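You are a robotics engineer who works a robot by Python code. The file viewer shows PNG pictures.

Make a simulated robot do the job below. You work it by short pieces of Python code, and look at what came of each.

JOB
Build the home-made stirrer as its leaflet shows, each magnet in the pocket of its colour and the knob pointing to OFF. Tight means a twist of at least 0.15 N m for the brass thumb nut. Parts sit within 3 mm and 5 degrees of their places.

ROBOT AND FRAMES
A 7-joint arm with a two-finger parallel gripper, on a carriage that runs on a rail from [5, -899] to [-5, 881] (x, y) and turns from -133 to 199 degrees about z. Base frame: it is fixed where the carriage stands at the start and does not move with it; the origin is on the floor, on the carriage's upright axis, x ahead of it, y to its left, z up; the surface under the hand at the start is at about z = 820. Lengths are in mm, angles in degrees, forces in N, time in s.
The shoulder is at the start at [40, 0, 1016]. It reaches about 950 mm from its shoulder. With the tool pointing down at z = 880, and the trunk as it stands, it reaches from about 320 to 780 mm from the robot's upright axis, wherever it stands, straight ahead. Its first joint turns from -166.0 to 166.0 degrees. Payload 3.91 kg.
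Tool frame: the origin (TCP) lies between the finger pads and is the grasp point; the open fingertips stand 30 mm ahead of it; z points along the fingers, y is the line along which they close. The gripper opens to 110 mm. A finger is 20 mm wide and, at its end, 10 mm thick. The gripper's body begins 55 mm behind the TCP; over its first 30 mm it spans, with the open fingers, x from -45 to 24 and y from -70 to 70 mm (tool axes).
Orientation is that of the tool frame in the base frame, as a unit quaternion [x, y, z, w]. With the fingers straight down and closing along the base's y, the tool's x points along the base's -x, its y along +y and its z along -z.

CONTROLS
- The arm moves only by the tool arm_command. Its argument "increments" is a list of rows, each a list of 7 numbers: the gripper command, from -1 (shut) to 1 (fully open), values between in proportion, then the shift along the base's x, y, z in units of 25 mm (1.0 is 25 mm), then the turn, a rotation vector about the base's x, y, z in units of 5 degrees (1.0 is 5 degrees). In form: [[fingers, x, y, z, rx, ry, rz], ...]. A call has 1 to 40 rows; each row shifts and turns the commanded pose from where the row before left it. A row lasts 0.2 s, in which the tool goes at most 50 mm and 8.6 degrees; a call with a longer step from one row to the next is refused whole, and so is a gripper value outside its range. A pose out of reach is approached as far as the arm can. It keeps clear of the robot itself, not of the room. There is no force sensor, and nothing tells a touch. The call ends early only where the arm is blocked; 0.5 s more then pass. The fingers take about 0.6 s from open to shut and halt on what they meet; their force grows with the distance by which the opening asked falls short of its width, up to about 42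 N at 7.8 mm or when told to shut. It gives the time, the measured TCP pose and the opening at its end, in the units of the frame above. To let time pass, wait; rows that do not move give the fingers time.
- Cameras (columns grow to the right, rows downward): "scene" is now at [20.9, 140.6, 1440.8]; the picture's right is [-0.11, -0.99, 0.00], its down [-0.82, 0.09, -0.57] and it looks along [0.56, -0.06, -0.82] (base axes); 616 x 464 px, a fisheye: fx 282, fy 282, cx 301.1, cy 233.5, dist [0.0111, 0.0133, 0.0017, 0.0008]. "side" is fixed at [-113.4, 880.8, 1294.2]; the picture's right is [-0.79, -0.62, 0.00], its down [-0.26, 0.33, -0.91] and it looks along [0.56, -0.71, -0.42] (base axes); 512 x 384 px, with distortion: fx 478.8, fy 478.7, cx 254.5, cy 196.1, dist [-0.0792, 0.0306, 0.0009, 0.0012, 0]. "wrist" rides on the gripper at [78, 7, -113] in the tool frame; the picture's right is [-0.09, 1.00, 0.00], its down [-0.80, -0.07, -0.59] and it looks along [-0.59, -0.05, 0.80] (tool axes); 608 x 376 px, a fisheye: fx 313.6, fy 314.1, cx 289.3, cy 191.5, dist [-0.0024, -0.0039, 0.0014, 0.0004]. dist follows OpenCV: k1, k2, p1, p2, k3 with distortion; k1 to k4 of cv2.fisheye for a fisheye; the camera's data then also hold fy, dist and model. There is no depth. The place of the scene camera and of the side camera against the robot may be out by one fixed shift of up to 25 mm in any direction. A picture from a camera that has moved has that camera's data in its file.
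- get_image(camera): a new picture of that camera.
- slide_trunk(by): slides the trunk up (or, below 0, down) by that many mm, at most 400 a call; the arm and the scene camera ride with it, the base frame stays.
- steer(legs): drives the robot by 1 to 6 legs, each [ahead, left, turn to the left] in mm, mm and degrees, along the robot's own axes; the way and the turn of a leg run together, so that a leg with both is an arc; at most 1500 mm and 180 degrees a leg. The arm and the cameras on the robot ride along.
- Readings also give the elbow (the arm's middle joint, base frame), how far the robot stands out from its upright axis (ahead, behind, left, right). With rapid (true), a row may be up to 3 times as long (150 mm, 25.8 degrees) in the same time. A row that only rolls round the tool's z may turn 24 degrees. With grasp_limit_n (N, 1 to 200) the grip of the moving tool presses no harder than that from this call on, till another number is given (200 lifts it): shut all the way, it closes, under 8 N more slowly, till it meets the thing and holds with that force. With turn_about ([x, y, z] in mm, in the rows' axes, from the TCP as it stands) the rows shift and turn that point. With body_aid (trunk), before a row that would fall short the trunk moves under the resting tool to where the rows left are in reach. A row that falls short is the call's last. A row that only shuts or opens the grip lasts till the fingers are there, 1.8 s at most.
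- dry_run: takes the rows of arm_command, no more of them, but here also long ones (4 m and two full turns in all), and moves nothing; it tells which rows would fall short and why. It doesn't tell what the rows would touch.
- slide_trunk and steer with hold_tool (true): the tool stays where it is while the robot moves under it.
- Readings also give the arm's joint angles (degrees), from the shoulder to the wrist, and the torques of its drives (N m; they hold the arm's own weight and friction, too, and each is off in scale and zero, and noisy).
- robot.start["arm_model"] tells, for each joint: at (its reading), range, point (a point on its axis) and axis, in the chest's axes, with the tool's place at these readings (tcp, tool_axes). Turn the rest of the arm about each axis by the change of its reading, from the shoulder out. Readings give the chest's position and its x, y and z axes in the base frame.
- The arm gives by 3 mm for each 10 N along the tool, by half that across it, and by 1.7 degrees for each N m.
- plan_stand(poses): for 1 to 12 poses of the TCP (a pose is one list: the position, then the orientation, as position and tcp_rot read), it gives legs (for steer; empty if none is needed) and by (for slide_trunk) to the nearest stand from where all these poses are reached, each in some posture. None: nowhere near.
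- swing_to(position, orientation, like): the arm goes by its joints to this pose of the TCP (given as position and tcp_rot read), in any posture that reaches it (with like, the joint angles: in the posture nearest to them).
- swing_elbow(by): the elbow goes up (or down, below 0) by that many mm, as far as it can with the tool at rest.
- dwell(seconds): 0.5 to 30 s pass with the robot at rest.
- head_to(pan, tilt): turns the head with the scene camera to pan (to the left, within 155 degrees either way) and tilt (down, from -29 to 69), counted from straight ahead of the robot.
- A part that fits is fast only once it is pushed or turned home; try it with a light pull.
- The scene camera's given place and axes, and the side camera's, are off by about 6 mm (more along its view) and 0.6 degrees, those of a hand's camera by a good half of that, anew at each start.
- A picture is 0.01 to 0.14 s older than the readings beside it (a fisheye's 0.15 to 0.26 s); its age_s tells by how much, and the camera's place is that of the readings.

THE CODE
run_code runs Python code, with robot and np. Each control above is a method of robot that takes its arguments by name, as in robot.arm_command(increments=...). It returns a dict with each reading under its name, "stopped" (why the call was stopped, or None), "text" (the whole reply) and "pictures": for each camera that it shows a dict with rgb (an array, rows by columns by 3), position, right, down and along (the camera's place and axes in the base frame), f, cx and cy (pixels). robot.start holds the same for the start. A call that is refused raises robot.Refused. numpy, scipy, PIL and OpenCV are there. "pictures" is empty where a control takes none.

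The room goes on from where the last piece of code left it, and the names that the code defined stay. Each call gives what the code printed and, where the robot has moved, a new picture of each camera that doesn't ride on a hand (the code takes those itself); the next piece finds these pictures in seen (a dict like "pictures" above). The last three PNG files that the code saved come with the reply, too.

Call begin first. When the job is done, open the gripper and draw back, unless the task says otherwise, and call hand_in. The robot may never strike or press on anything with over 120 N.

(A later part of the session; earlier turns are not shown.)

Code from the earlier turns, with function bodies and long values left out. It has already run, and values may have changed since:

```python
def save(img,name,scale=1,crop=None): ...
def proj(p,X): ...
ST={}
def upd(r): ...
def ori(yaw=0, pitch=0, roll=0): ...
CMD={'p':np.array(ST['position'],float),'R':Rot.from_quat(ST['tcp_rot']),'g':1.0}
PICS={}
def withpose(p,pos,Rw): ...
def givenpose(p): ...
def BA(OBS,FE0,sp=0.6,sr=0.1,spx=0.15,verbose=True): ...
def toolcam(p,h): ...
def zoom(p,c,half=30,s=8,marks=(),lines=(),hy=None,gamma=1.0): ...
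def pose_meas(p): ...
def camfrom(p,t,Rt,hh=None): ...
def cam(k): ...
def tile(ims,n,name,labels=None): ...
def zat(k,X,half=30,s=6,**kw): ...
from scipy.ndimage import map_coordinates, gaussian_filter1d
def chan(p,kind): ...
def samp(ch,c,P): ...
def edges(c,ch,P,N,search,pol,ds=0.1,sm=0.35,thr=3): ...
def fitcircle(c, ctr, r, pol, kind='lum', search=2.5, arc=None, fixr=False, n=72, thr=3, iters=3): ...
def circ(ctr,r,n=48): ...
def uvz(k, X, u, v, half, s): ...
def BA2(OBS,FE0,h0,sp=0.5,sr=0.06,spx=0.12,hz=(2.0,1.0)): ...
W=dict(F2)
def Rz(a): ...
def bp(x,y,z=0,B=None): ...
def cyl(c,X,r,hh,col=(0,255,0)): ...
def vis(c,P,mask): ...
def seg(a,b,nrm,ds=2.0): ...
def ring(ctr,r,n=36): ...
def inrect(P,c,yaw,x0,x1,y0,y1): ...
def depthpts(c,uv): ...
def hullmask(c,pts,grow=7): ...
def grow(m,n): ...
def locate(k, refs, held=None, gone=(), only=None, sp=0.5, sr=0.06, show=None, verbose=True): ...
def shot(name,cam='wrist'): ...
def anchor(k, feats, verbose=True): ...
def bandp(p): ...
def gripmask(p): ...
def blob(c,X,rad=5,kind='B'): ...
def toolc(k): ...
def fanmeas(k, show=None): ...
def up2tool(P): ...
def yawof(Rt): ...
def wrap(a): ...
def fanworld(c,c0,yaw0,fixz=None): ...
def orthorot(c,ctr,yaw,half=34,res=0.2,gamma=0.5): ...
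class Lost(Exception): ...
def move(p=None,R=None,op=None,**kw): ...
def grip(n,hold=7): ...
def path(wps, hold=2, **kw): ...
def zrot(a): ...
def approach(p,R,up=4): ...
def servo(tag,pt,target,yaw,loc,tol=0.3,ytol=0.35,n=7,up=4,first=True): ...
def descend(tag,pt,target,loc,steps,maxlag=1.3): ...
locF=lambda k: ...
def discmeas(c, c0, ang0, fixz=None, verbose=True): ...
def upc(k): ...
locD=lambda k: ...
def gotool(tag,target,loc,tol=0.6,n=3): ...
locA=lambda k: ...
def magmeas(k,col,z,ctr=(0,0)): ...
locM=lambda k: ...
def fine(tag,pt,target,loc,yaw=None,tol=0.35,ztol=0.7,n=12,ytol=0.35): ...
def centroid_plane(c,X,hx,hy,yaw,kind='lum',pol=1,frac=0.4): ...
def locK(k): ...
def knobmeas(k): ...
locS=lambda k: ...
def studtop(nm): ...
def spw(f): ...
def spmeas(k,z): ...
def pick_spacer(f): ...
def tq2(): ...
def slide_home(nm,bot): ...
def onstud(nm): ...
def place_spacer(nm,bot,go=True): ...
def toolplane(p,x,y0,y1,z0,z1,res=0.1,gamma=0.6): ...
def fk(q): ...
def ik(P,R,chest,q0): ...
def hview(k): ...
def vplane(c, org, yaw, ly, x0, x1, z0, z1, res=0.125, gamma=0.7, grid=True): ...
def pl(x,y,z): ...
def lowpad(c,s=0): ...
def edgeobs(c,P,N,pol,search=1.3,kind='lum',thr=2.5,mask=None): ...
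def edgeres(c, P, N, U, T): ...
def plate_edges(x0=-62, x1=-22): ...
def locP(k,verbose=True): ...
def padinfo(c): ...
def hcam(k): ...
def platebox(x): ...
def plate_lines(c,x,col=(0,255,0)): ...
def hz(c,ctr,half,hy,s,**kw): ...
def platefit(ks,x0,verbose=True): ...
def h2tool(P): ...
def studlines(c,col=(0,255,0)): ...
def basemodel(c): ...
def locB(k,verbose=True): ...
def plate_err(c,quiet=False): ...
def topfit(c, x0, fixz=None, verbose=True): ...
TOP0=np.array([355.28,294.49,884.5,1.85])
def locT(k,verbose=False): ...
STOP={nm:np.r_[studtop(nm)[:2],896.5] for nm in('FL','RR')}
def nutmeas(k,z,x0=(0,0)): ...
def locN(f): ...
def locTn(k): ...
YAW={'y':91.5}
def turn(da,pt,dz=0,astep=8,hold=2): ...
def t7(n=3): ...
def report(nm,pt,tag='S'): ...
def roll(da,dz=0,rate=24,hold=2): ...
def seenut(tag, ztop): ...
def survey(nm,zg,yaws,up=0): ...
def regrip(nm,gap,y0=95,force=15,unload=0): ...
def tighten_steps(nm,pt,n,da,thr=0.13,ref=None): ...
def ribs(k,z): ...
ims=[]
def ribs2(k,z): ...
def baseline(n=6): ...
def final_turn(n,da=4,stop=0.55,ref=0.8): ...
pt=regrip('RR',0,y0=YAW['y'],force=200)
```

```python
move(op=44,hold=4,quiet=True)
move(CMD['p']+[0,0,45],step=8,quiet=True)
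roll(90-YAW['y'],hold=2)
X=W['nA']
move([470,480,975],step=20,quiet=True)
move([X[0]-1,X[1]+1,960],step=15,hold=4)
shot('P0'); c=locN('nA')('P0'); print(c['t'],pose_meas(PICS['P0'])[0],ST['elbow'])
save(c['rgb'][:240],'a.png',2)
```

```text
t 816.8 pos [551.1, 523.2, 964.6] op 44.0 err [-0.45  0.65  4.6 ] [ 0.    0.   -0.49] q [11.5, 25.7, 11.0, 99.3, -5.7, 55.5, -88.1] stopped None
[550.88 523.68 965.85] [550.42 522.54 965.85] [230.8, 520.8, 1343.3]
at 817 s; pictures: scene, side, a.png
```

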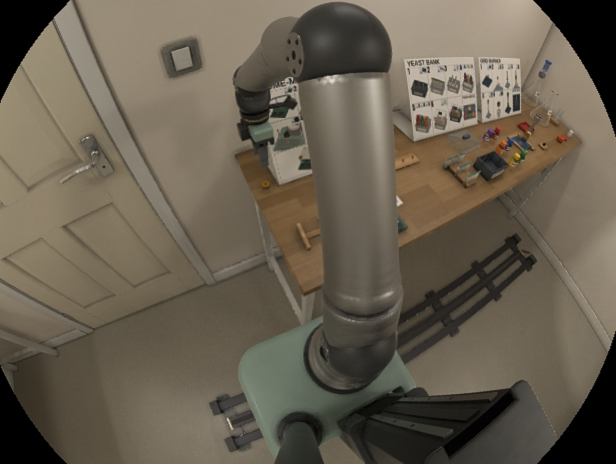

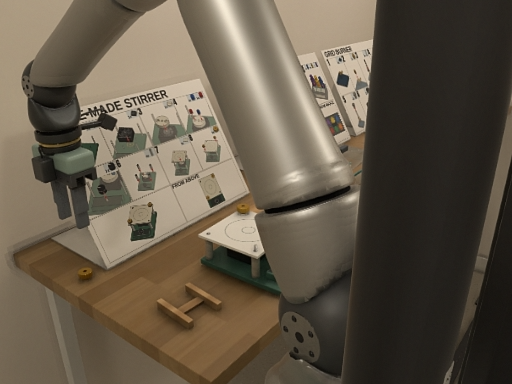

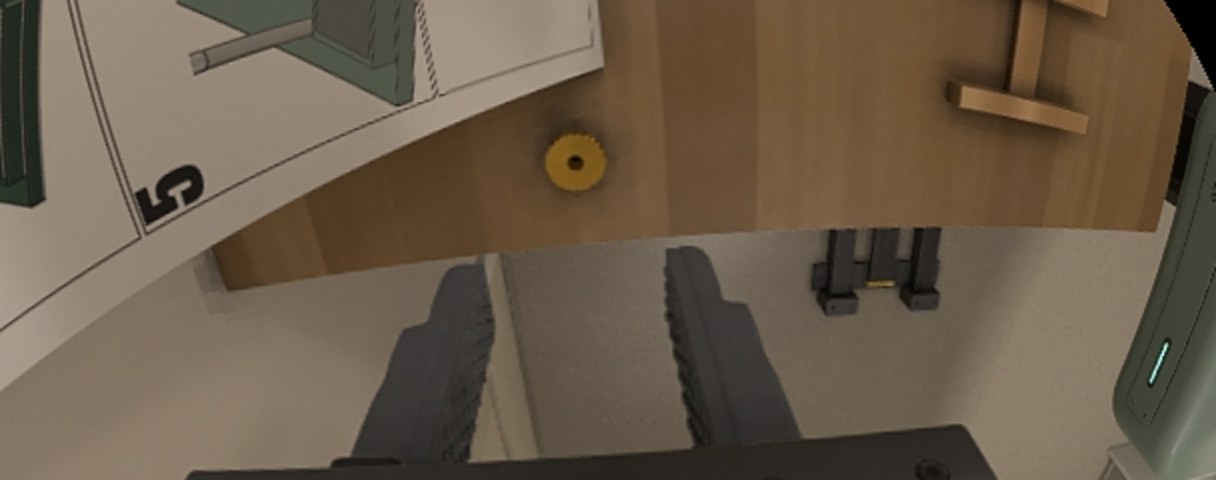

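```python
CMD['p']=CMD['p']+[-0.5,0.5,5.5]
move([X[0],X[1],885],op=40,step=10,hold=3)
shot('P0'); c=locN('nA')('P0'); e=np.array([X[0],X[1],885])-c['t']; print(e)
move(CMD['p']+e+[0,0,-28],step=6,hold=2,quiet=True)
c=gotool('P1',[X[0],X[1],853.3],locN('nA'),tol=0.7,n=4)
grip(25)
shot('P2'); t_,R_=pose_meas(PICS['P2']); nz=833.4-0.5*(c['t'][2]+t_[2]); nutmeas('P2',nz)
move(CMD['p']+[0,0,15],step=5,hold=2); shot('P3'); d=nutmeas('P3',nz)
cc=upc('P3'); save(zoom(cc,proj(cc,[0,0,-25])[0],45,8,lines=cyl(cc,d['c'],12,-9.5),gamma=.7),'a.png')
```

```text
t 819.3 pos [553.1, 520.6, 885.4] op 39.9 err [ 0.55 -0.95  0.4 ] [ 0.    0.   -0.49] q [11.0, 32.8, 10.1, 102.4, -7.6, 45.4, -87.0] stopped None
[-1.3   1.48 -1.07]
  at [552.14 522.47 855.74] err [ 0.41 -0.92 -2.44]
  at [552.44 521.12 854.17] err [ 0.11  0.43 -0.87]
  at [552.32 521.12 854.37] err [ 0.23  0.43 -1.07]
  at [552.8  522.18 853.28] err [-0.25 -0.62  0.02]
 t 825.3 pos [551.2, 522.9, 852.2] op 22.9 err [-0.62  0.17 -0.37] [ 0.    0.   -0.49] q [10.4, 35.8, 9.6, 103.5, -8.4, 41.4, -86.1] stopped None
P2 nut hole [ -0.6   -0.15 -19.83] 3.21 1.00
 t 826.4 pos [551.2, 523.1, 866.0] op 22.9 err [-0.62  0.37 -1.57] [ 0.08 -0.08 -0.49] q [10.8, 34.3, 10.0, 103.2, -8.1, 43.1, -86.5] stopped None
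P3 nut hole [ -0.59  -0.14 -19.83] 3.21 1.00
at 826 s; pictures: scene, side, a.png
```

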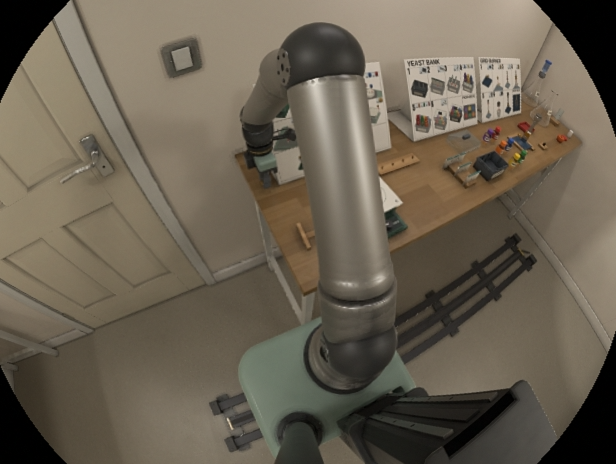

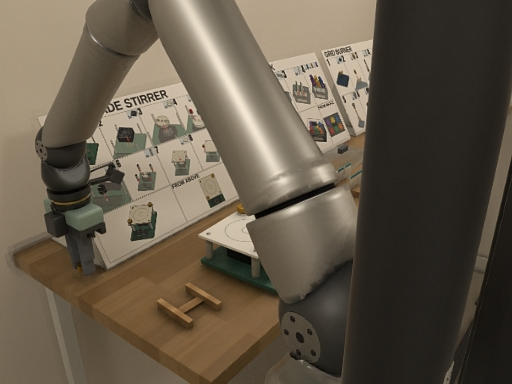

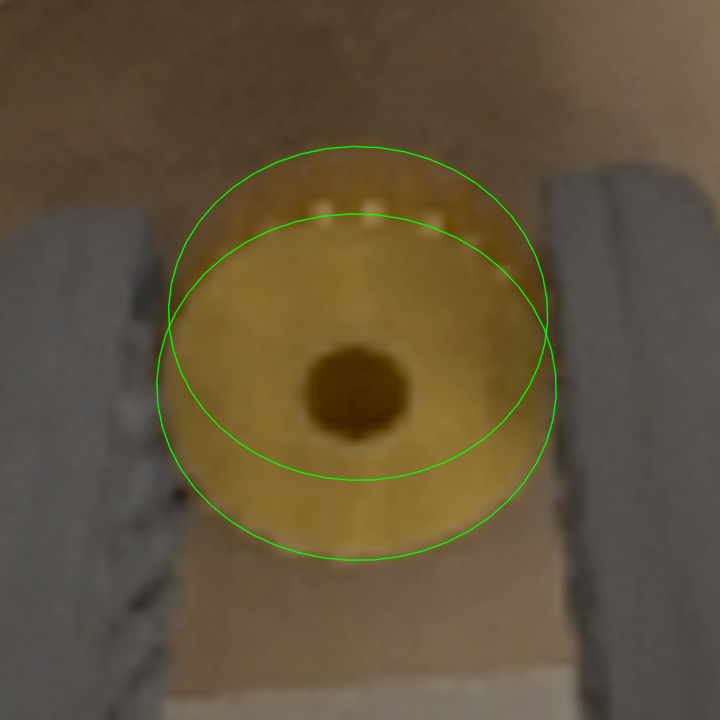

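```python
nb=np.array([-0.6,-0.13,nz-13.5]); T=STOP['FL']
move([540,522,940],step=10,quiet=True)
move([430,470,960],step=14,quiet=True)
move([T[0]+0.5,T[1]+2,960],ori(91.5),step=14,hold=4); YAW['y']=91.5
shot('S'); c=locTn('S'); print(c['seen']-TOP0,c['t'])
hole=TOP0[:3]+Rz(TOP0[3])@[-52,52,0]
save(zoom(c,proj(c,T-[0,0,7])[0],20,16,lines=[(proj(c,circ(T,2.3)),(0,255,0)),(proj(c,circ(hole,3.45)),(255,255,0))]),'a.png'); save(c['rgb'][:240],'b.png',2)
```

```text
t 834.3 pos [302.5, 346.7, 959.7] op 22.9 err [ 0.38 -0.48 -0.3 ] [ 0.08 -0.08 -0.69] q [37.6, 2.9, 0.1, 132.3, 0.2, 44.8, -129.1] stopped None
[ 0.8   2.28 -1.14  0.8 ] [302.45 344.24 960.75]
at 834 s; pictures: scene, side, a.png, b.png
```

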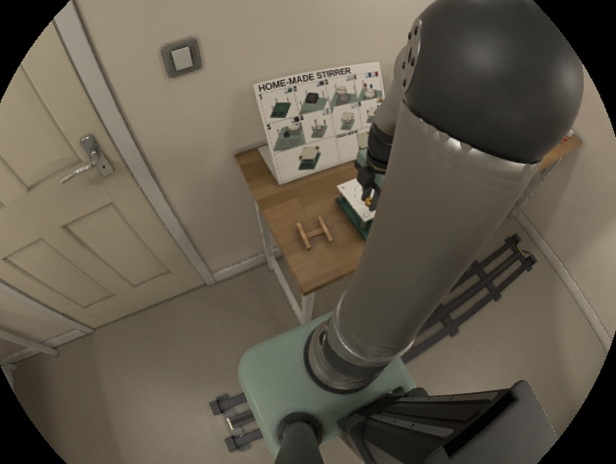

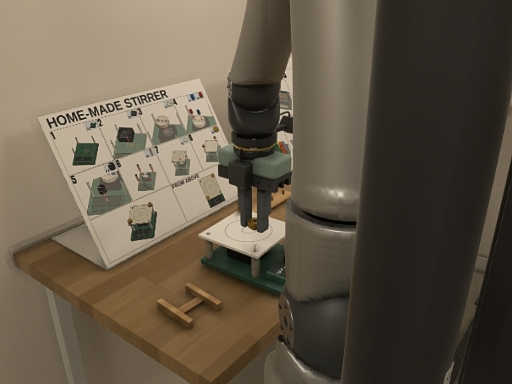

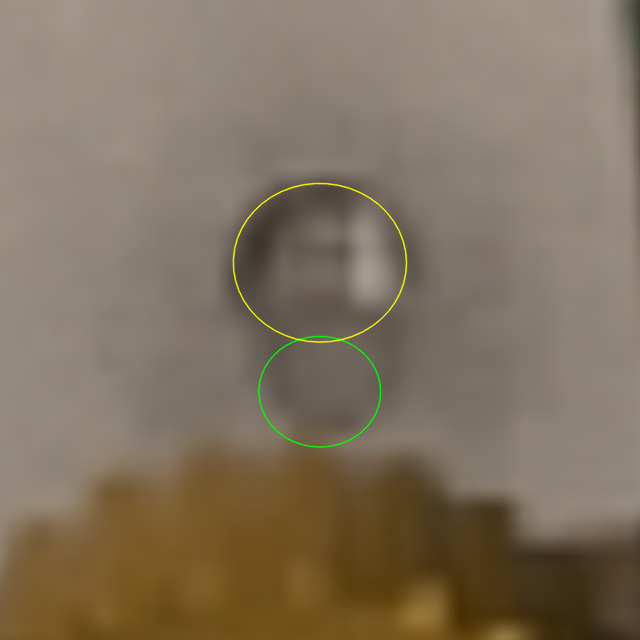

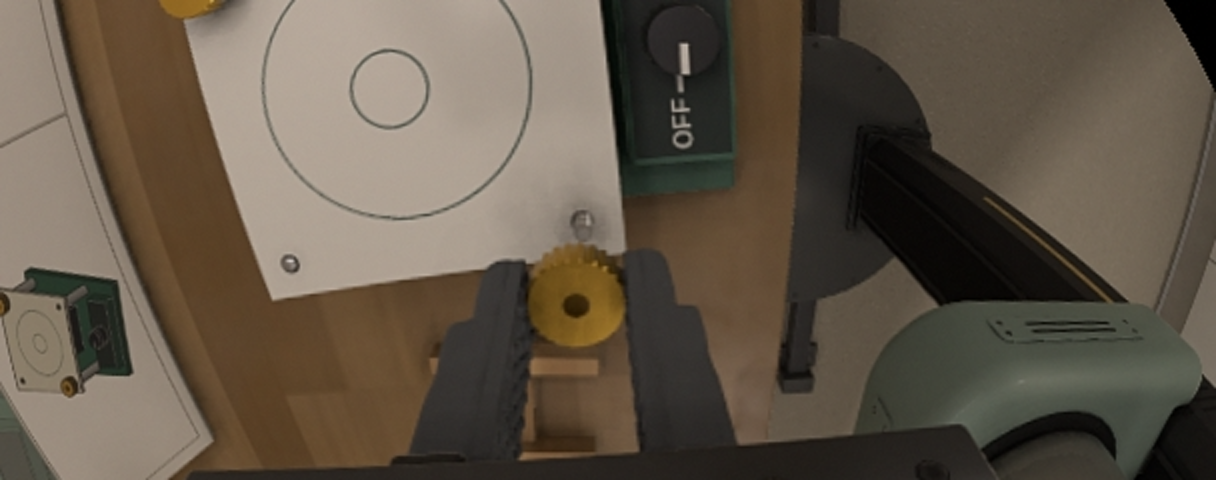

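```python
STOP['FL']=STOP['FL']+[-0.15,-0.2,0]; T=STOP['FL']
e=T+[0,0,4]-(c['t']+c['Rt'].apply(up2tool(nb)))
move(CMD['p']+e,step=6,hold=3,quiet=True)
c,e,ok=fine('S',nb,T+[0,0,2],locTn,tol=0.55,ztol=0.9); print(ok,c['seen']-TOP0)
if ok: c=descend('S',nb,T,locTn,[2,1.5,1.5,1.5,1.5,1.5,1.2,1.2,1.2],maxlag=1.7)
nutmeas('S',nz); save(c['rgb'][:240],'a.png',2)
```

```text
fine 0 [ 0.34 -1.46 -1.4 ] 0.00
  fine 1 [ 0.19  1.04 -0.58] 0.00
  fine 2 [-0.16 -0.03 -0.37] 0.00
True [ 0.77  2.65 -0.21  0.87]
  down: part - seat [0.24 0.07 0.57] lag 0.20 yaw 90.04 tq [-10.31, -6.07]
  down: part - seat [ 0.08 -0.01 -1.41] lag -0.28 yaw 90.07 tq [-10.15, -5.79]
  down: part - seat [ 0.21 -0.3  -3.06] lag -0.43 yaw 90.06 tq [-10.87, -5.83]
  down: part - seat [ 0.14 -0.23 -3.77] lag 0.36 yaw 90.09 tq [-10.38, -5.83]
  down: part - seat [ 0.26 -0.11 -5.48] lag 0.15 yaw 89.99 tq [-10.84, -5.88]
  down: part - seat [ 0.07 -0.22 -6.86] lag 0.27 yaw 90.09 tq [-10.58, -5.73]
  down: part - seat [-0.26 -0.13 -7.97] lag 0.36 yaw 90.09 tq [-10.68, -6.44]
  down: part - seat [-0.27 -0.15 -7.98] lag 1.55 yaw 90.11 tq [-9.07, -5.16]
  down: part - seat [-0.24 -0.12 -7.97] lag 2.76 yaw 90.08 tq [-8.71, -4.97]
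  blocked
S nut hole [ -0.64  -0.14 -19.83] 3.16 1.00
at 844 s; pictures: scene, side, a.png
```

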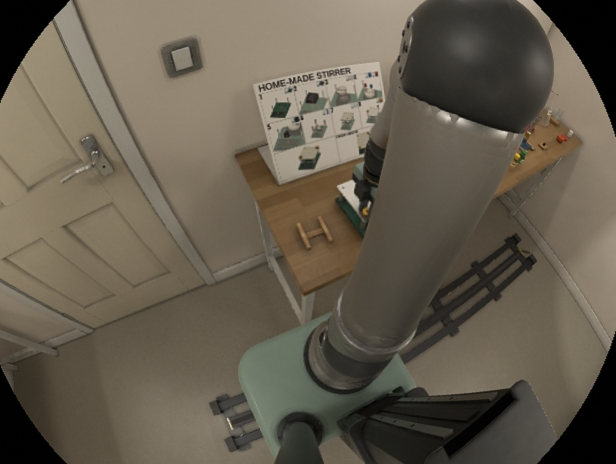

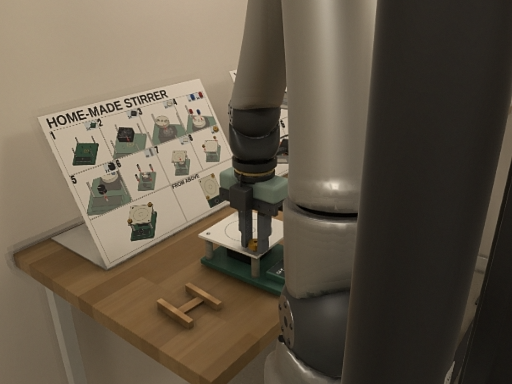

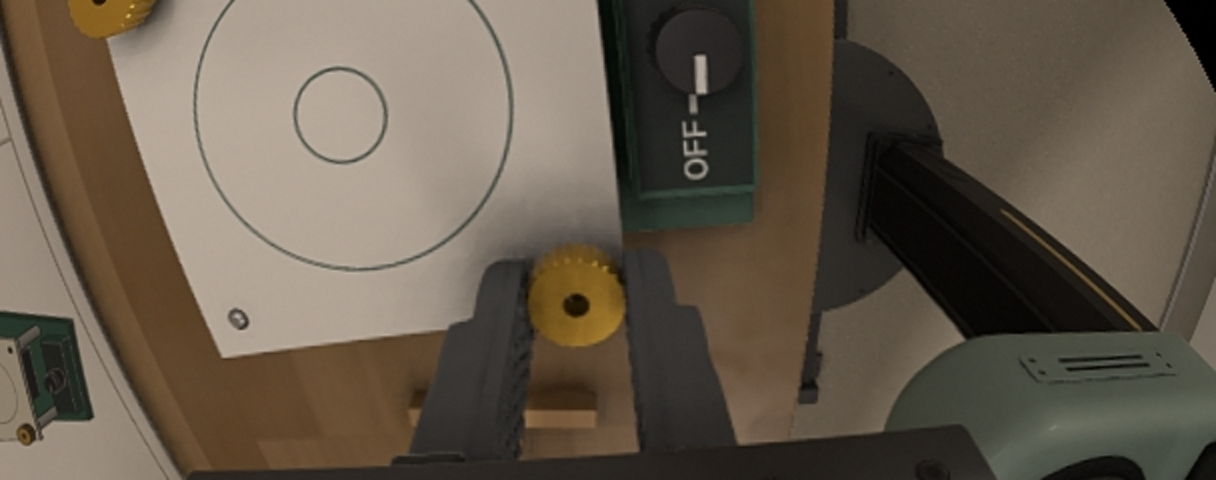

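```python
TOPW=TOP0+[0.7,2.4,0,0.85]
tot=0
for i in range(3):
    turn(-90,nb,dz=0); tot+=90; c,P=report('FL',nb)
gap=4.05-tot/360
for s_ in range(3):
    pt=regrip('FL',gap,force=20,unload=1.5 if s_==0 else 0)
    for i in range(3):
        roll(-92,rate=12,hold=3); tot+=92
        if i==1: move(CMD['p']+[0,0,-0.7],hold=1,quiet=True)
        c,P=report('FL',pt); TOPW=0.5*TOPW+0.5*np.r_[c['seen'][:2],TOP0[2],c['seen'][3]]
        assert ST['joint torques'][6]<0.33
    gap=4.05-tot/360
print(tot,gap)
move(op=80,hold=4,quiet=True)
move(CMD['p']+[0,0,12],step=4,hold=3,quiet=True)
X=survey('FL',TOP0[2]+13.5+gap,[-181,-90,0,90])
```

```text
yaw 2 nut-seat [-0.34 -0.44  3.71] lag 2.88 plate seen [ 0.22  1.38 -0.91 -0.25] t7 0.2 t2 -7.48 op 22.9 q7 -40.9
yaw -88 nut-seat [-0.16 -0.45  2.74] lag 1.91 plate seen [1.22 1.6  0.18 0.35] t7 0.12 t2 -8.63 op 22.9 q7 45.7
yaw -178 nut-seat [-0.42 -0.43  2.24] lag 1.41 plate seen [ 0.63  2.06 -0.64  0.07] t7 0.15 t2 -9.6 op 22.9 q7 133.3
  open: nut in tool [  0.12   0.19 -19.08] r 3.20 plate seen [1.12 2.03 0.07 0.8 ] t7 0.16
  open: nut in tool [  0.14   0.16 -20.16] r 3.19 plate seen [ 1.51  3.11 -0.29  0.74] t7 0.14
yaw 3 nut-seat [-1.08 -0.28  3.05] lag 0.59 plate seen [1.66 2.12 0.27 0.61] t7 0.15 t2 -10.14 op 22.3 q7 -43.0
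yaw -89 nut-seat [-0.14  0.42  2.64] lag 0.88 plate seen [1.06 2.17 0.14 0.85] t7 0.16 t2 -9.93 op 22.0 q7 46.9
yaw -181 nut-seat [ 0.2  -0.62  2.31] lag 0.55 plate seen [1.48 3.35 0.17 0.54] t7 0.14 t2 -9.21 op 22.0 q7 135.1
  open: nut in tool [  0.61  -0.47 -19.82] r 3.19 plate seen [ 1.13  2.44 -0.16  0.63] t7 0.14
  open: nut in tool [ -0.21   0.01 -19.89] r 3.17 plate seen [ 2.18  2.44 -0.19  0.73] t7 0.08
yaw 3 nut-seat [-0.42 -0.45  2.32] lag 0.19 plate seen [ 1.65  1.37 -0.8   0.49] t7 0.11 t2 -10.24 op 22.8 q7 -43.5
yaw -89 nut-seat [-0.11  0.75  2.06] lag 0.63 plate seen [ 0.85  2.46 -0.46  0.93] t7 0.18 t2 -10.15 op 22.3 q7 45.9
yaw -181 nut-seat [ 0.91 -0.62  2.07] lag 0.64 plate seen [ 0.26  1.93 -0.33  0.16] t7 0.04 t2 -9.26 op 22.3 q7 135.2
  open: nut in tool [  0.11  -0.39 -19.54] r 3.21 plate seen [0.81 2.64 0.41 0.66] t7 0.16
yaw 3 nut-seat [-0.54 -0.45  1.79] lag 0.01 plate seen [ 1.79  2.17 -0.86  0.4 ] t7 0.14 t2 -10.24 op 23.1 q7 -43.7
yaw -89 nut-seat [-0.15 -0.18  1.46] lag 0.39 plate seen [ 1.24  1.75 -0.31  0.86] t7 0.11 t2 -9.97 op 23.1 q7 46.4
yaw -181 nut-seat [-0.24 -0.48  1.22] lag 0.15 plate seen [ 0.96  2.09 -0.53  0.62] t7 0.15 t2 -9.43 op 23.1 q7 134.7
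1098 1.0
  yaw -181 hole [ -0.54  -0.48 899.  ] r 3.22 q 1.00 plate seen [-0.15  2.52 -0.22  0.59]
  yaw -90 hole [ -0.13  -0.02 899.  ] r 3.32 q 0.94 plate seen [ 0.55  1.98 -0.71  0.86]
  yaw 0 hole [ -1.08  -0.71 899.  ] r 3.35 q 0.90 plate seen [ 2.1   2.56 -0.42  0.22]
  yaw 90 hole [ -0.31  -0.29 899.  ] r 3.26 q 1.00 plate seen [ 0.96  2.67 -0.03  0.68]
nut top [-0.49 -0.41 14.12] gap 0.62 [array([-0.1, -0.4]), array([-0.6,  0.4]), array([0.7, 0.6]), array([ 0.3, -0.6])]
at 908 s; pictures: scene, side
```

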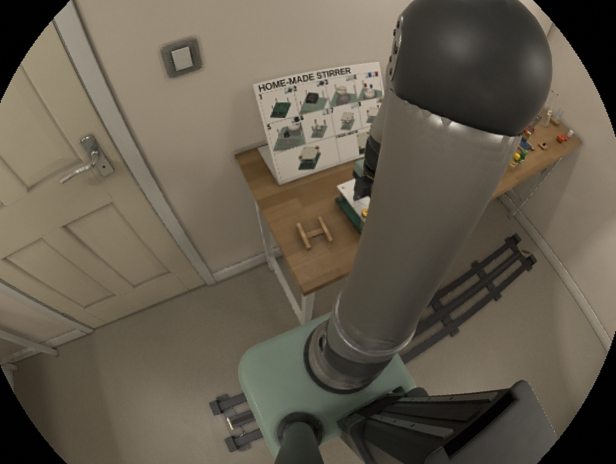

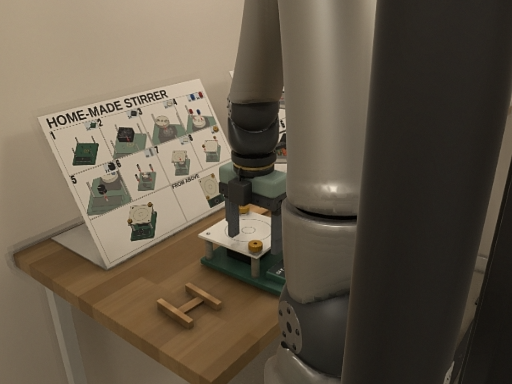

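```python
move(CMD['p']+[0,0,-12],op=40,step=4,hold=3)
pt=regrip('FL',0.8,y0=90,force=20)
print(pt)
report('FL',pt)
hit=tighten_steps('FL',pt,9,30,ref=0.7)
print(hit)
report('FL',pt)
save(PICS['S']['rgb'],'a.png',2)
```

```text
t 909.4 pos [301.9, 347.5, 917.1] op 48.1 err [ 1.14  0.07 -1.52] [-0.16  0.16 -0.65] q [28.7, 7.8, -9.1, 135.2, 1.8, 37.1, -129.2] stopped None
  open: nut in tool [ -0.3   -0.03 -19.86] r 3.22 plate seen [ 0.95  2.26 -0.69  0.75] t7 0.06
[ -0.3   -0.1  -33.36]
yaw 90 nut-seat [-0.32 -0.11  0.8 ] lag 0.05 plate seen [ 0.97  2.3  -0.73  0.74] t7 0.15 t2 -10.59 op 22.2 q7 -129.2
yaw 60 t7 [0.22, 0.03, 0.12] tool yaw lag -0.48 plate seen [ 1.73  2.49 -1.34  0.66] op 22.1
yaw 30 t7 [0.17] tool yaw lag -0.50 plate seen [ 1.22  1.14  0.26 -0.84] op 22.1
True
yaw 30 nut-seat [-0.57 -0.56  0.51] lag -0.24 plate seen [ 1.23  1.13  0.25 -0.88] t7 0.17 t2 -10.41 op 22.1 q7 -71.7
at 916 s; pictures: scene, side, a.png
```

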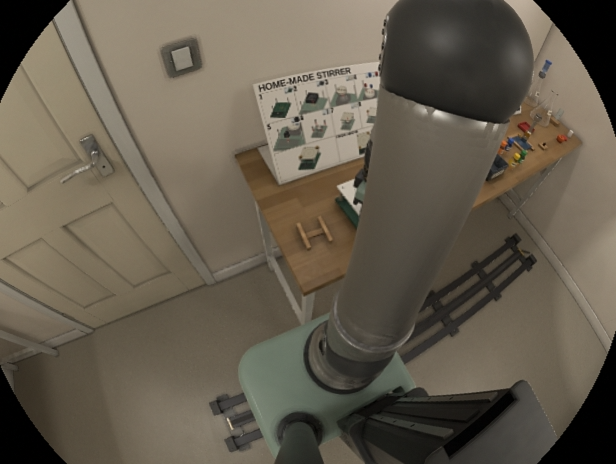

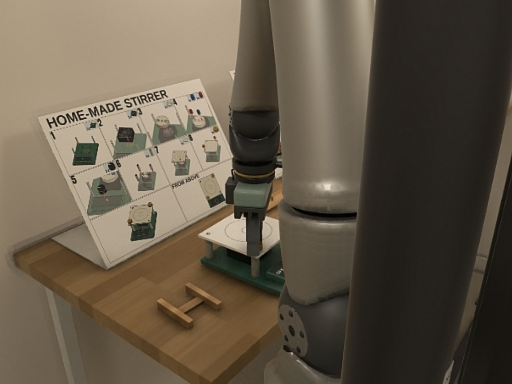

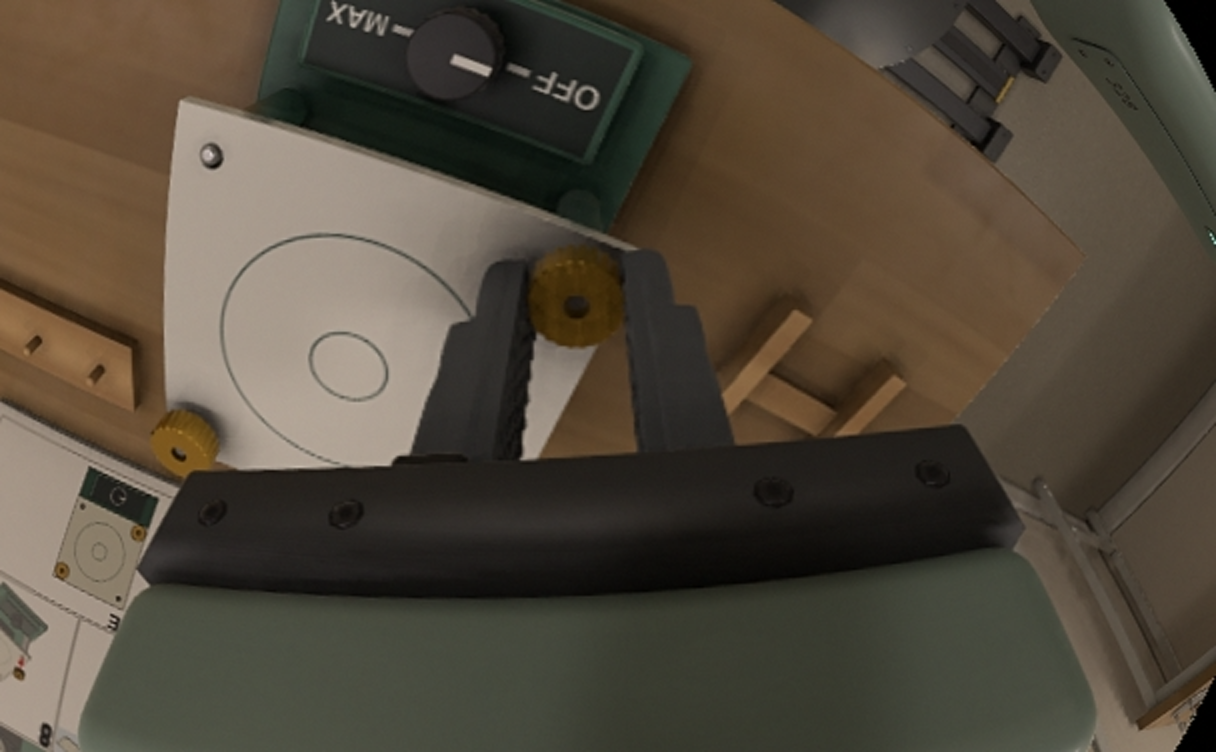

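```python
c=locT('S'); print({k:v for k,v in c.items() if k not in('rgb','gray','img') and np.size(v)<20})
hit=tighten_steps('FL',pt,3,20,ref=None)
```

```text
{'position': array([ 231.21,  313.2 , 1028.89]), 'right': array([-0.43,  0.9 , -0.01]), 'down': array([0.72, 0.34, 0.61]), 'along': array([ 0.55,  0.25, -0.79]), 'f': 313.6, 'cx': 289.3, 'cy': 191.5, 'fy': 314.1, 'dist': array([-0., -0.,  0.,  0.]), 'model': 'fisheye', 'age_s': 0.228, 'tcp': array([303.2, 345.8, 918.3]), 'tR': Rotation.from_matrix(array([[-0.87, -0.49,  0.01],
                            [-0.49,  0.87,  0.  ],
                            [-0.01,  0.  , -1.  ]])), 'op': 22.1, 'joints': [22.8, 8.1, -15.8, 135.1, 4.2, 37.1, -71.7], 'cmd': array([300.76, 347.43, 918.62]), 'cmdR': Rotation.from_matrix(array([[-0.87, -0.5 ,  0.  ],
                            [-0.5 ,  0.87,  0.  ],
                            [-0.  ,  0.  , -1.  ]])), 't': array([300.91, 344.53, 918.37]), 'Rt': Rotation.from_matrix(array([[-0.86, -0.51,  0.01],
                            [-0.51,  0.86,  0.  ],
                            [-0.01,  0.  , -1.  ]])), 'seen': array([356.51, 295.62, 884.75,   0.97])}
yaw 10 t7 [0.1] tool yaw lag -0.49 plate seen [ 0.65  0.34 -0.12 -0.9 ] op 22.2
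yaw -10 t7 [0.1] tool yaw lag -0.52 plate seen [ 0.63  1.    0.28 -1.14] op 22.2
yaw -30 t7 [0.17] tool yaw lag -0.53 plate seen [-1.17  2.78  3.14 -0.62] op 22.2
at 918 s; pictures: scene, side
```

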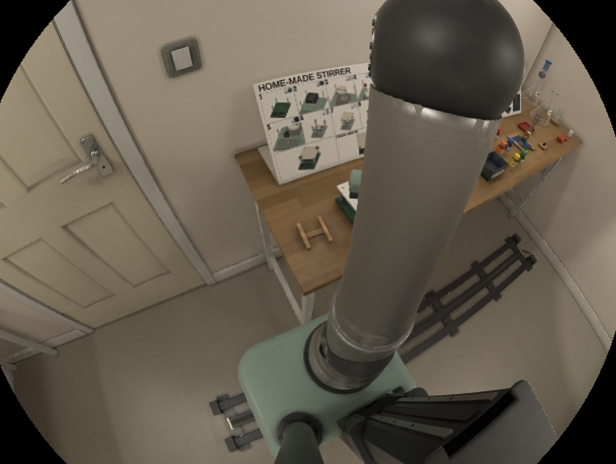

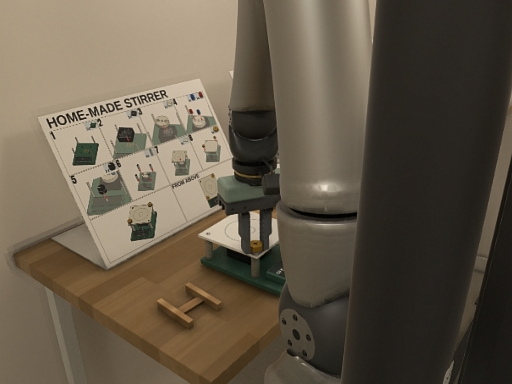

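```python
hit=tighten_steps('FL',pt,7,20,ref=None)
print(hit)
report('FL',pt)
save(PICS['S']['rgb'],'a.png',2)
```

```text
yaw -50 t7 [0.1] tool yaw lag -0.61 plate seen [-2.45  5.33  6.85 -0.71] op 22.2
yaw -70 t7 [0.16] tool yaw lag -0.36 plate seen [1.02 1.48 0.1  0.49] op 22.2
yaw -90 t7 [0.14] tool yaw lag -0.49 plate seen [-0.55  1.19  0.36 -0.29] op 22.2
yaw -110 t7 [0.16] tool yaw lag -0.30 plate seen [-0.12  1.9   0.1   0.37] op 22.2
yaw -130 t7 [0.18] tool yaw lag -0.44 plate seen [ 1.12  1.46 -0.34  0.41] op 22.2
yaw -150 t7 [0.18] tool yaw lag -0.34 plate seen [-1.07 -0.16  0.31 -1.42] op 22.2
yaw -170 t7 [0.21, 0.1, 0.11] tool yaw lag -0.63 plate seen [ 1.05  2.36 -0.49  0.34] op 22.2
False
yaw -170 nut-seat [-0.48 -0.64  0.1 ] lag -0.65 plate seen [ 1.05  2.36 -0.51  0.41] t7 0.11 t2 -9.21 op 22.2 q7 121.5
at 924 s; pictures: scene, side, a.png
```

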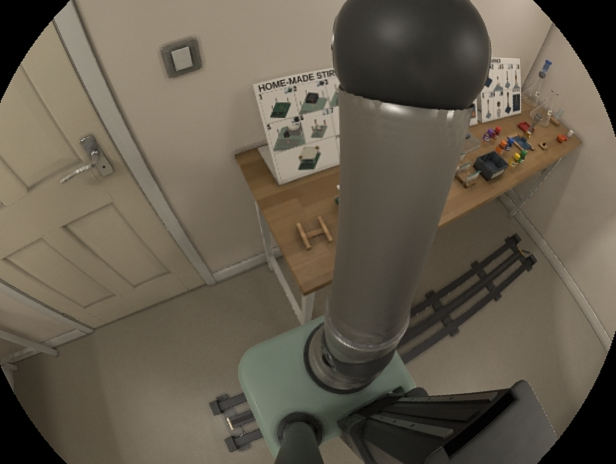

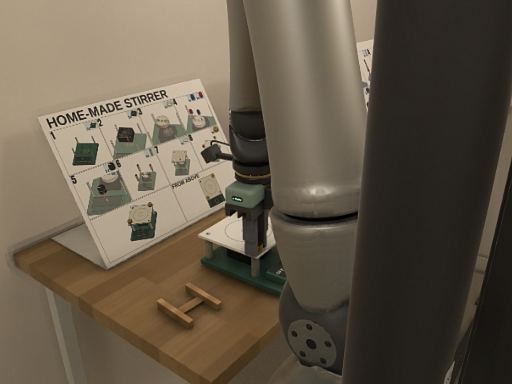

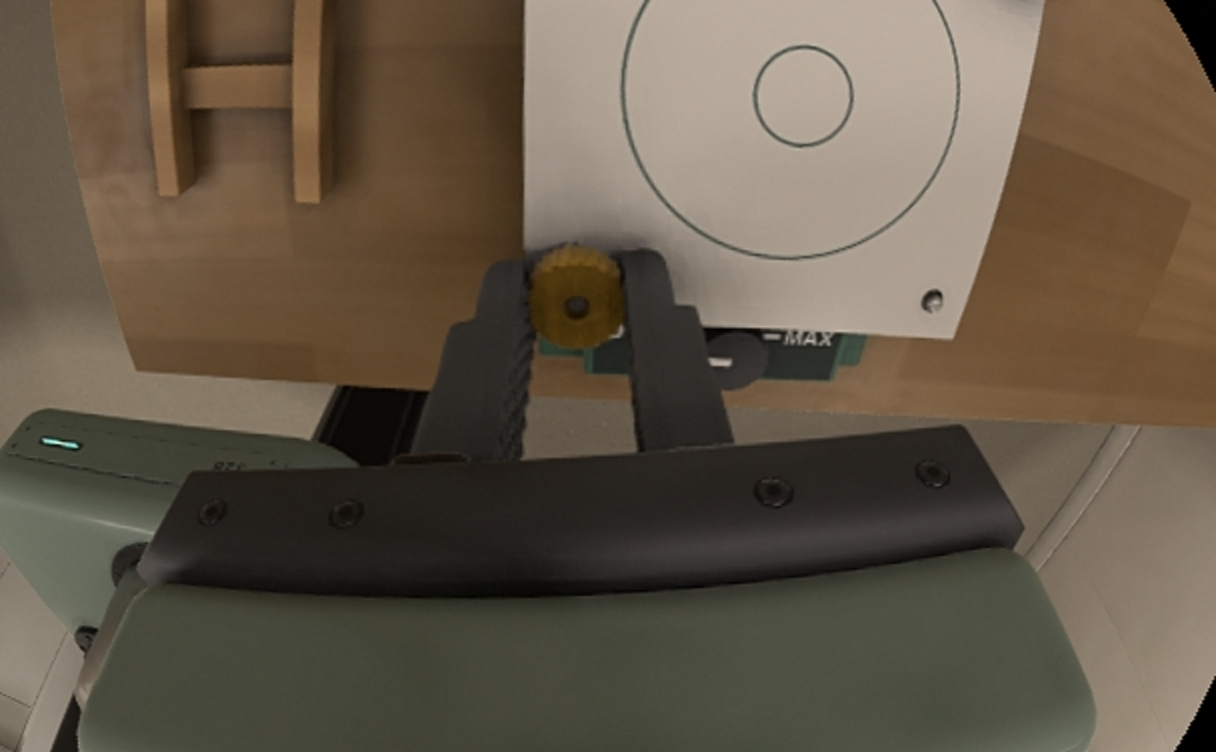

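```python
pt=regrip('FL',0.2,y0=90,force=25)
report('FL',pt)
hit=tighten_steps('FL',pt,16,15,ref=None,thr=0.11)
print(hit)
save(PICS['S']['rgb'],'a.png',2)
```

```text
open: nut in tool [  0.    -0.31 -20.89] r 3.33 plate seen [ 0.84  3.14 -0.22  0.8 ] t7 0.15
yaw 90 nut-seat [-0.49 -0.33  0.14] lag 0.42 plate seen [ 0.83  3.14 -0.17  0.71] t7 0.12 t2 -10.33 op 22.4 q7 -129.5
yaw 75 t7 [0.21, 0.05, 0.13] tool yaw lag -0.35 plate seen [ 1.2   2.47 -0.11  0.67] op 22.2
yaw 60 t7 [0.23, 0.13, 0.2] tool yaw lag -0.27 plate seen [1.27 2.68 0.08 0.57] op 22.2
yaw 45 t7 [0.21, 0.25, 0.26] tool yaw lag -0.16 plate seen [ 1.94  2.65 -0.27  0.32] op 22.2
True
at 936 s; pictures: scene, side, a.png
```

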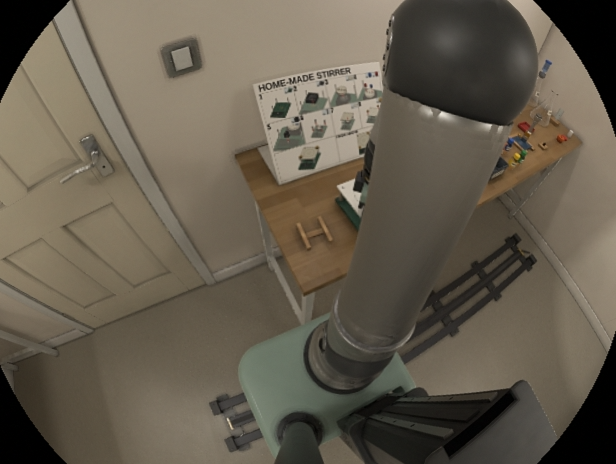

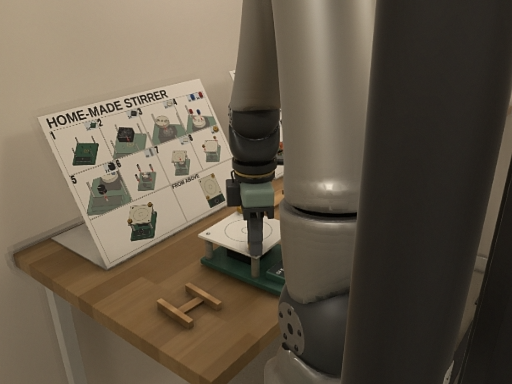

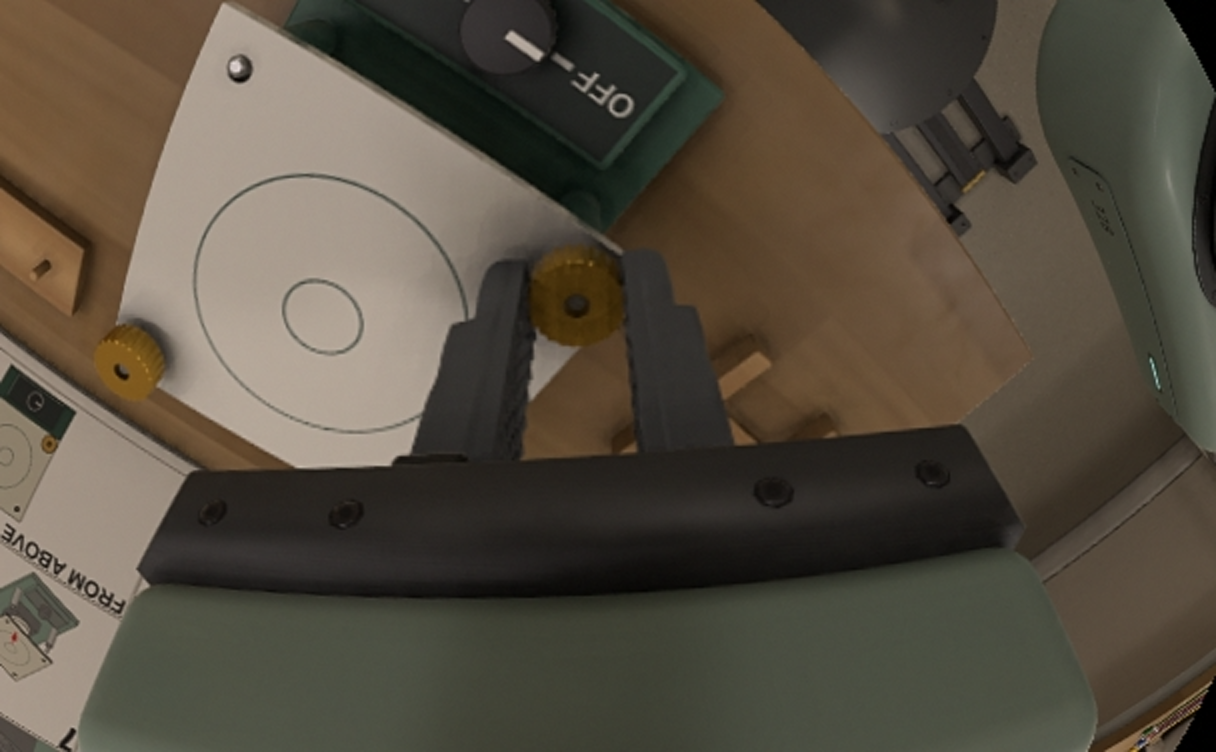

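```python
pt=regrip('FL',0,y0=-75,force=200)
print(ST['opening'])
final_turn(11,da=4,stop=0.5,ref=0.4)
```

```text
open: nut in tool [  1.68  -0.27 -21.83] r 3.33 plate seen [ 0.7   2.05 -0.43  0.91] t7 0.1
  open: nut in tool [  0.9    0.49 -19.09] r 3.34 plate seen [1.81 2.18 0.34 0.91] t7 0.13
  open: nut in tool [  0.27  -0.4  -20.33] r 3.37 plate seen [1.69 1.96 0.03 0.93] t7 0.11
22.5
yaw -75 t7 [0.09, 0.1] lag -0.09 plate seen [ 1.89  1.9  -0.32  0.77] op 22.5 [ 0.1  -0.05] rib -1.9 (2.8)
yaw -79 t7 [0.24, 0.18] lag -0.30 plate seen [ 2.19  3.21 -0.25  0.75] op 22.3 [ 0.07 -0.07] rib -1.8 (2.8)
yaw -83 t7 [0.18, 0.2] lag -0.15 plate seen [2.2  2.9  0.37 0.49] op 22.3 [ 0.1 -0.1] rib -1.8 (2.7)
yaw -87 t7 [0.23, 0.19] lag -0.41 plate seen [ 1.27  2.66 -0.2   0.69] op 22.7 [ 0.13 -0.09] rib -1.7 (2.9)
yaw -91 t7 [0.18, 0.21] lag -0.34 plate seen [1.6  2.2  0.48 0.51] op 22.7 [ 0.14 -0.09] rib -1.7 (2.9)
yaw -95 t7 [0.21, 0.18] lag 0.04 plate seen [ 1.78  2.13 -0.04  0.59] op 22.7 [ 0.15 -0.1 ] rib -1.8 (2.7)
yaw -99 t7 [0.21, 0.15] lag -0.10 plate seen [1.59 2.79 0.06 0.58] op 22.7 [ 0.13 -0.05] rib -1.8 (2.5)
yaw -103 t7 [0.22, 0.2] lag -0.24 plate seen [ 1.44  2.19 -0.09  0.49] op 22.7 [ 0.14 -0.05] rib -2.2 (2.0)
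yaw -107 t7 [0.15, 0.19] lag 0.03 plate seen [1.53 3.21 0.05 0.48] op 22.7 [ 0.12 -0.07] rib -1.5 (2.2)
yaw -111 t7 [0.25, 0.19] lag -0.26 plate seen [1.67 2.9  0.05 0.44] op 22.7 [ 0.12 -0.03] rib -1.9 (0.9)
yaw -115 t7 [0.24, 0.22] lag -0.07 plate seen [ 1.72  2.81 -0.35  0.43] op 22.7 [ 0.17 -0.04] rib -2.7 (1.9)
yaw -119 t7 [0.29, 0.25] lag -0.24 plate seen [1.78 2.85 0.25 0.41] op 22.7 [ 0.22 -0.05] rib 1.5 (1.2)
at 955 s; pictures: scene, side, a.png
```

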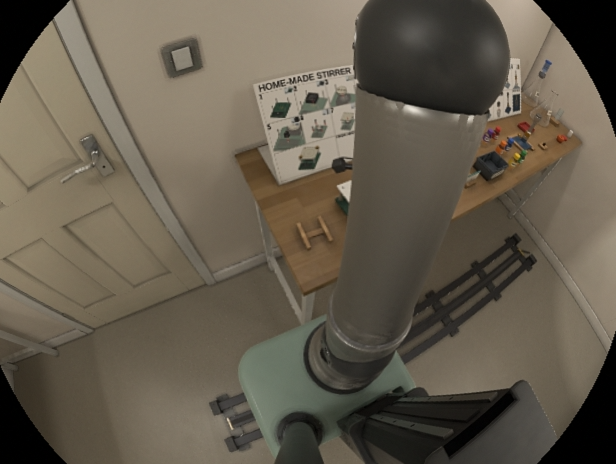

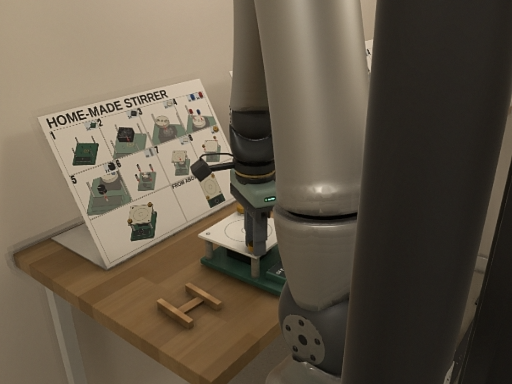

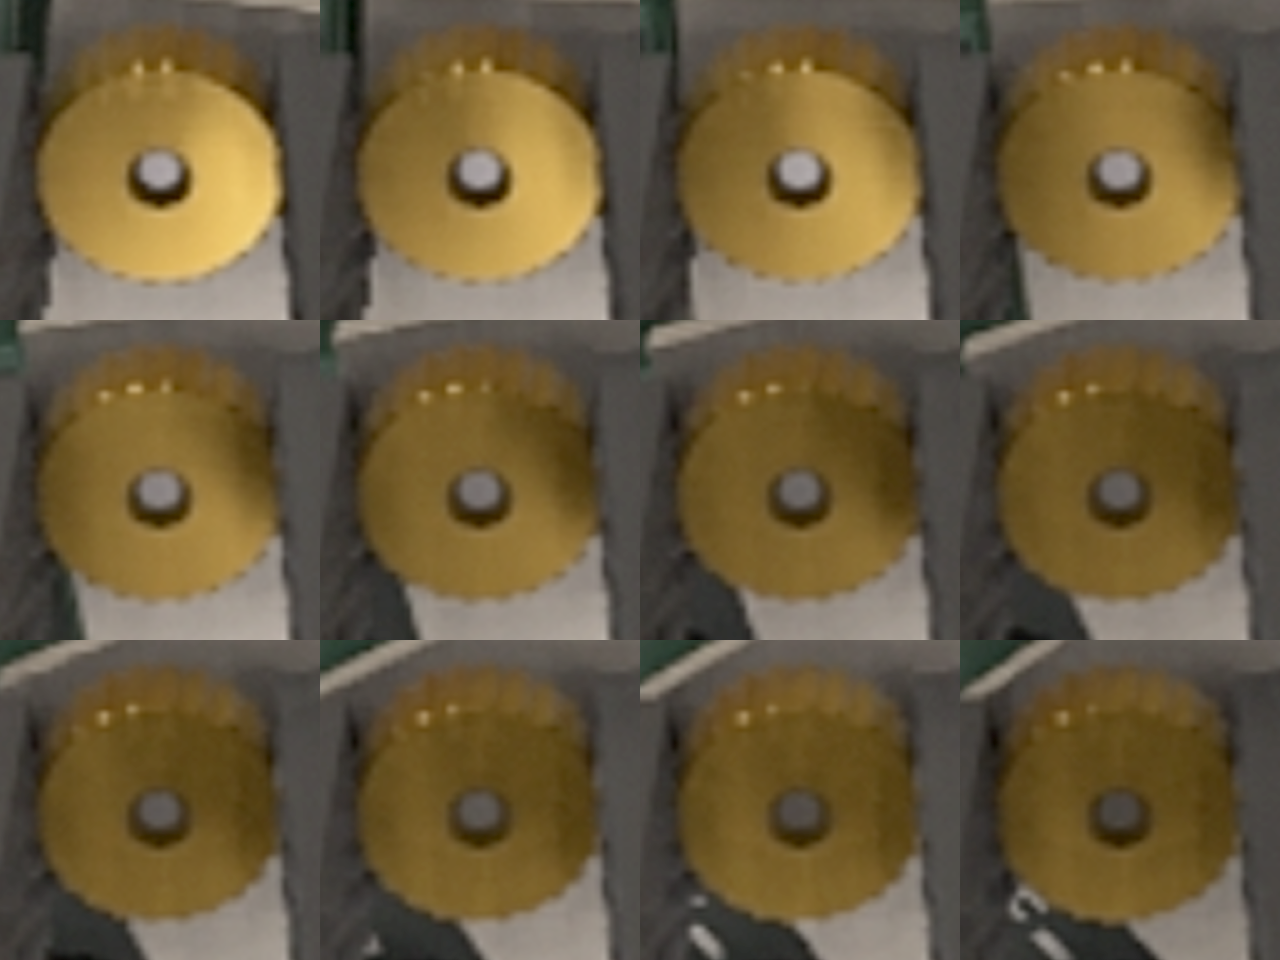

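```python
pt=regrip('FL',0,y0=-65,force=200)
print(ST['opening'])
final_turn(11,da=5,stop=0.47,ref=0.4)
```

```text
open: nut in tool [ -0.09   0.02 -20.11] r 3.35 plate seen [2.21 1.91 0.44 0.71] t7 0.18
22.5
yaw -65 t7 [0.15, 0.16] lag -0.16 plate seen [2.08 2.11 0.6  0.67] op 22.5 [-0.13 -0.05] rib 3.8 (2.2)
yaw -70 t7 [0.12, 0.22] lag -0.46 plate seen [ 1.58  1.47 -0.55  0.69] op 21.8 [-0.53 -0.07] rib -5.9 (2.7)
yaw -75 t7 [0.25, 0.22] lag -0.17 plate seen [ 1.53  2.08 -0.56  0.63] op 22.0 [-0.57 -0.08] rib -4.7 (3.3)
yaw -80 t7 [0.24, 0.25] lag -0.19 plate seen [ 0.94  1.89 -0.17  0.66] op 22.0 [-0.6  -0.11] rib -4.2 (2.8)
yaw -85 t7 [0.28, 0.22] lag -0.27 plate seen [ 1.84  2.81 -0.58  0.59] op 22.0 [-0.6 -0.1] rib -4.2 (3.5)
yaw -90 t7 [0.21, 0.13] lag -0.30 plate seen [ 1.83  2.7  -0.13  0.64] op 22.0 [-0.56 -0.09] rib -4.0 (3.0)
yaw -95 t7 [0.28, 0.17] lag 0.04 plate seen [1.11 1.99 0.03 0.52] op 22.0 [-0.57 -0.08] rib -3.9 (2.7)
yaw -100 t7 [0.24, 0.19] lag -0.08 plate seen [ 1.17  1.62 -0.22  0.44] op 22.0 [-0.59 -0.05] rib -3.9 (2.4)
yaw -105 t7 [0.31, 0.24] lag -0.09 plate seen [ 1.58  1.88 -0.41  0.48] op 22.0 [-0.61 -0.05] rib -4.0 (2.6)
yaw -110 t7 [0.27, 0.27] lag -0.15 plate seen [ 0.62  1.5  -0.51  0.37] op 22.0 [-0.62 -0.08] rib -3.3 (0.9)
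yaw -115 t7 [0.34, 0.24] lag -0.29 plate seen [ 1.    2.39 -0.11  0.35] op 22.0 [-0.59 -0.09] rib -3.2 (1.7)
yaw -120 t7 [0.29, 0.21] lag -0.30 plate seen [ 1.34  2.38 -0.07  0.53] op 21.9 [-0.59 -0.07] rib 3.2 (0.4)
at 971 s; pictures: scene, side, a.png
```

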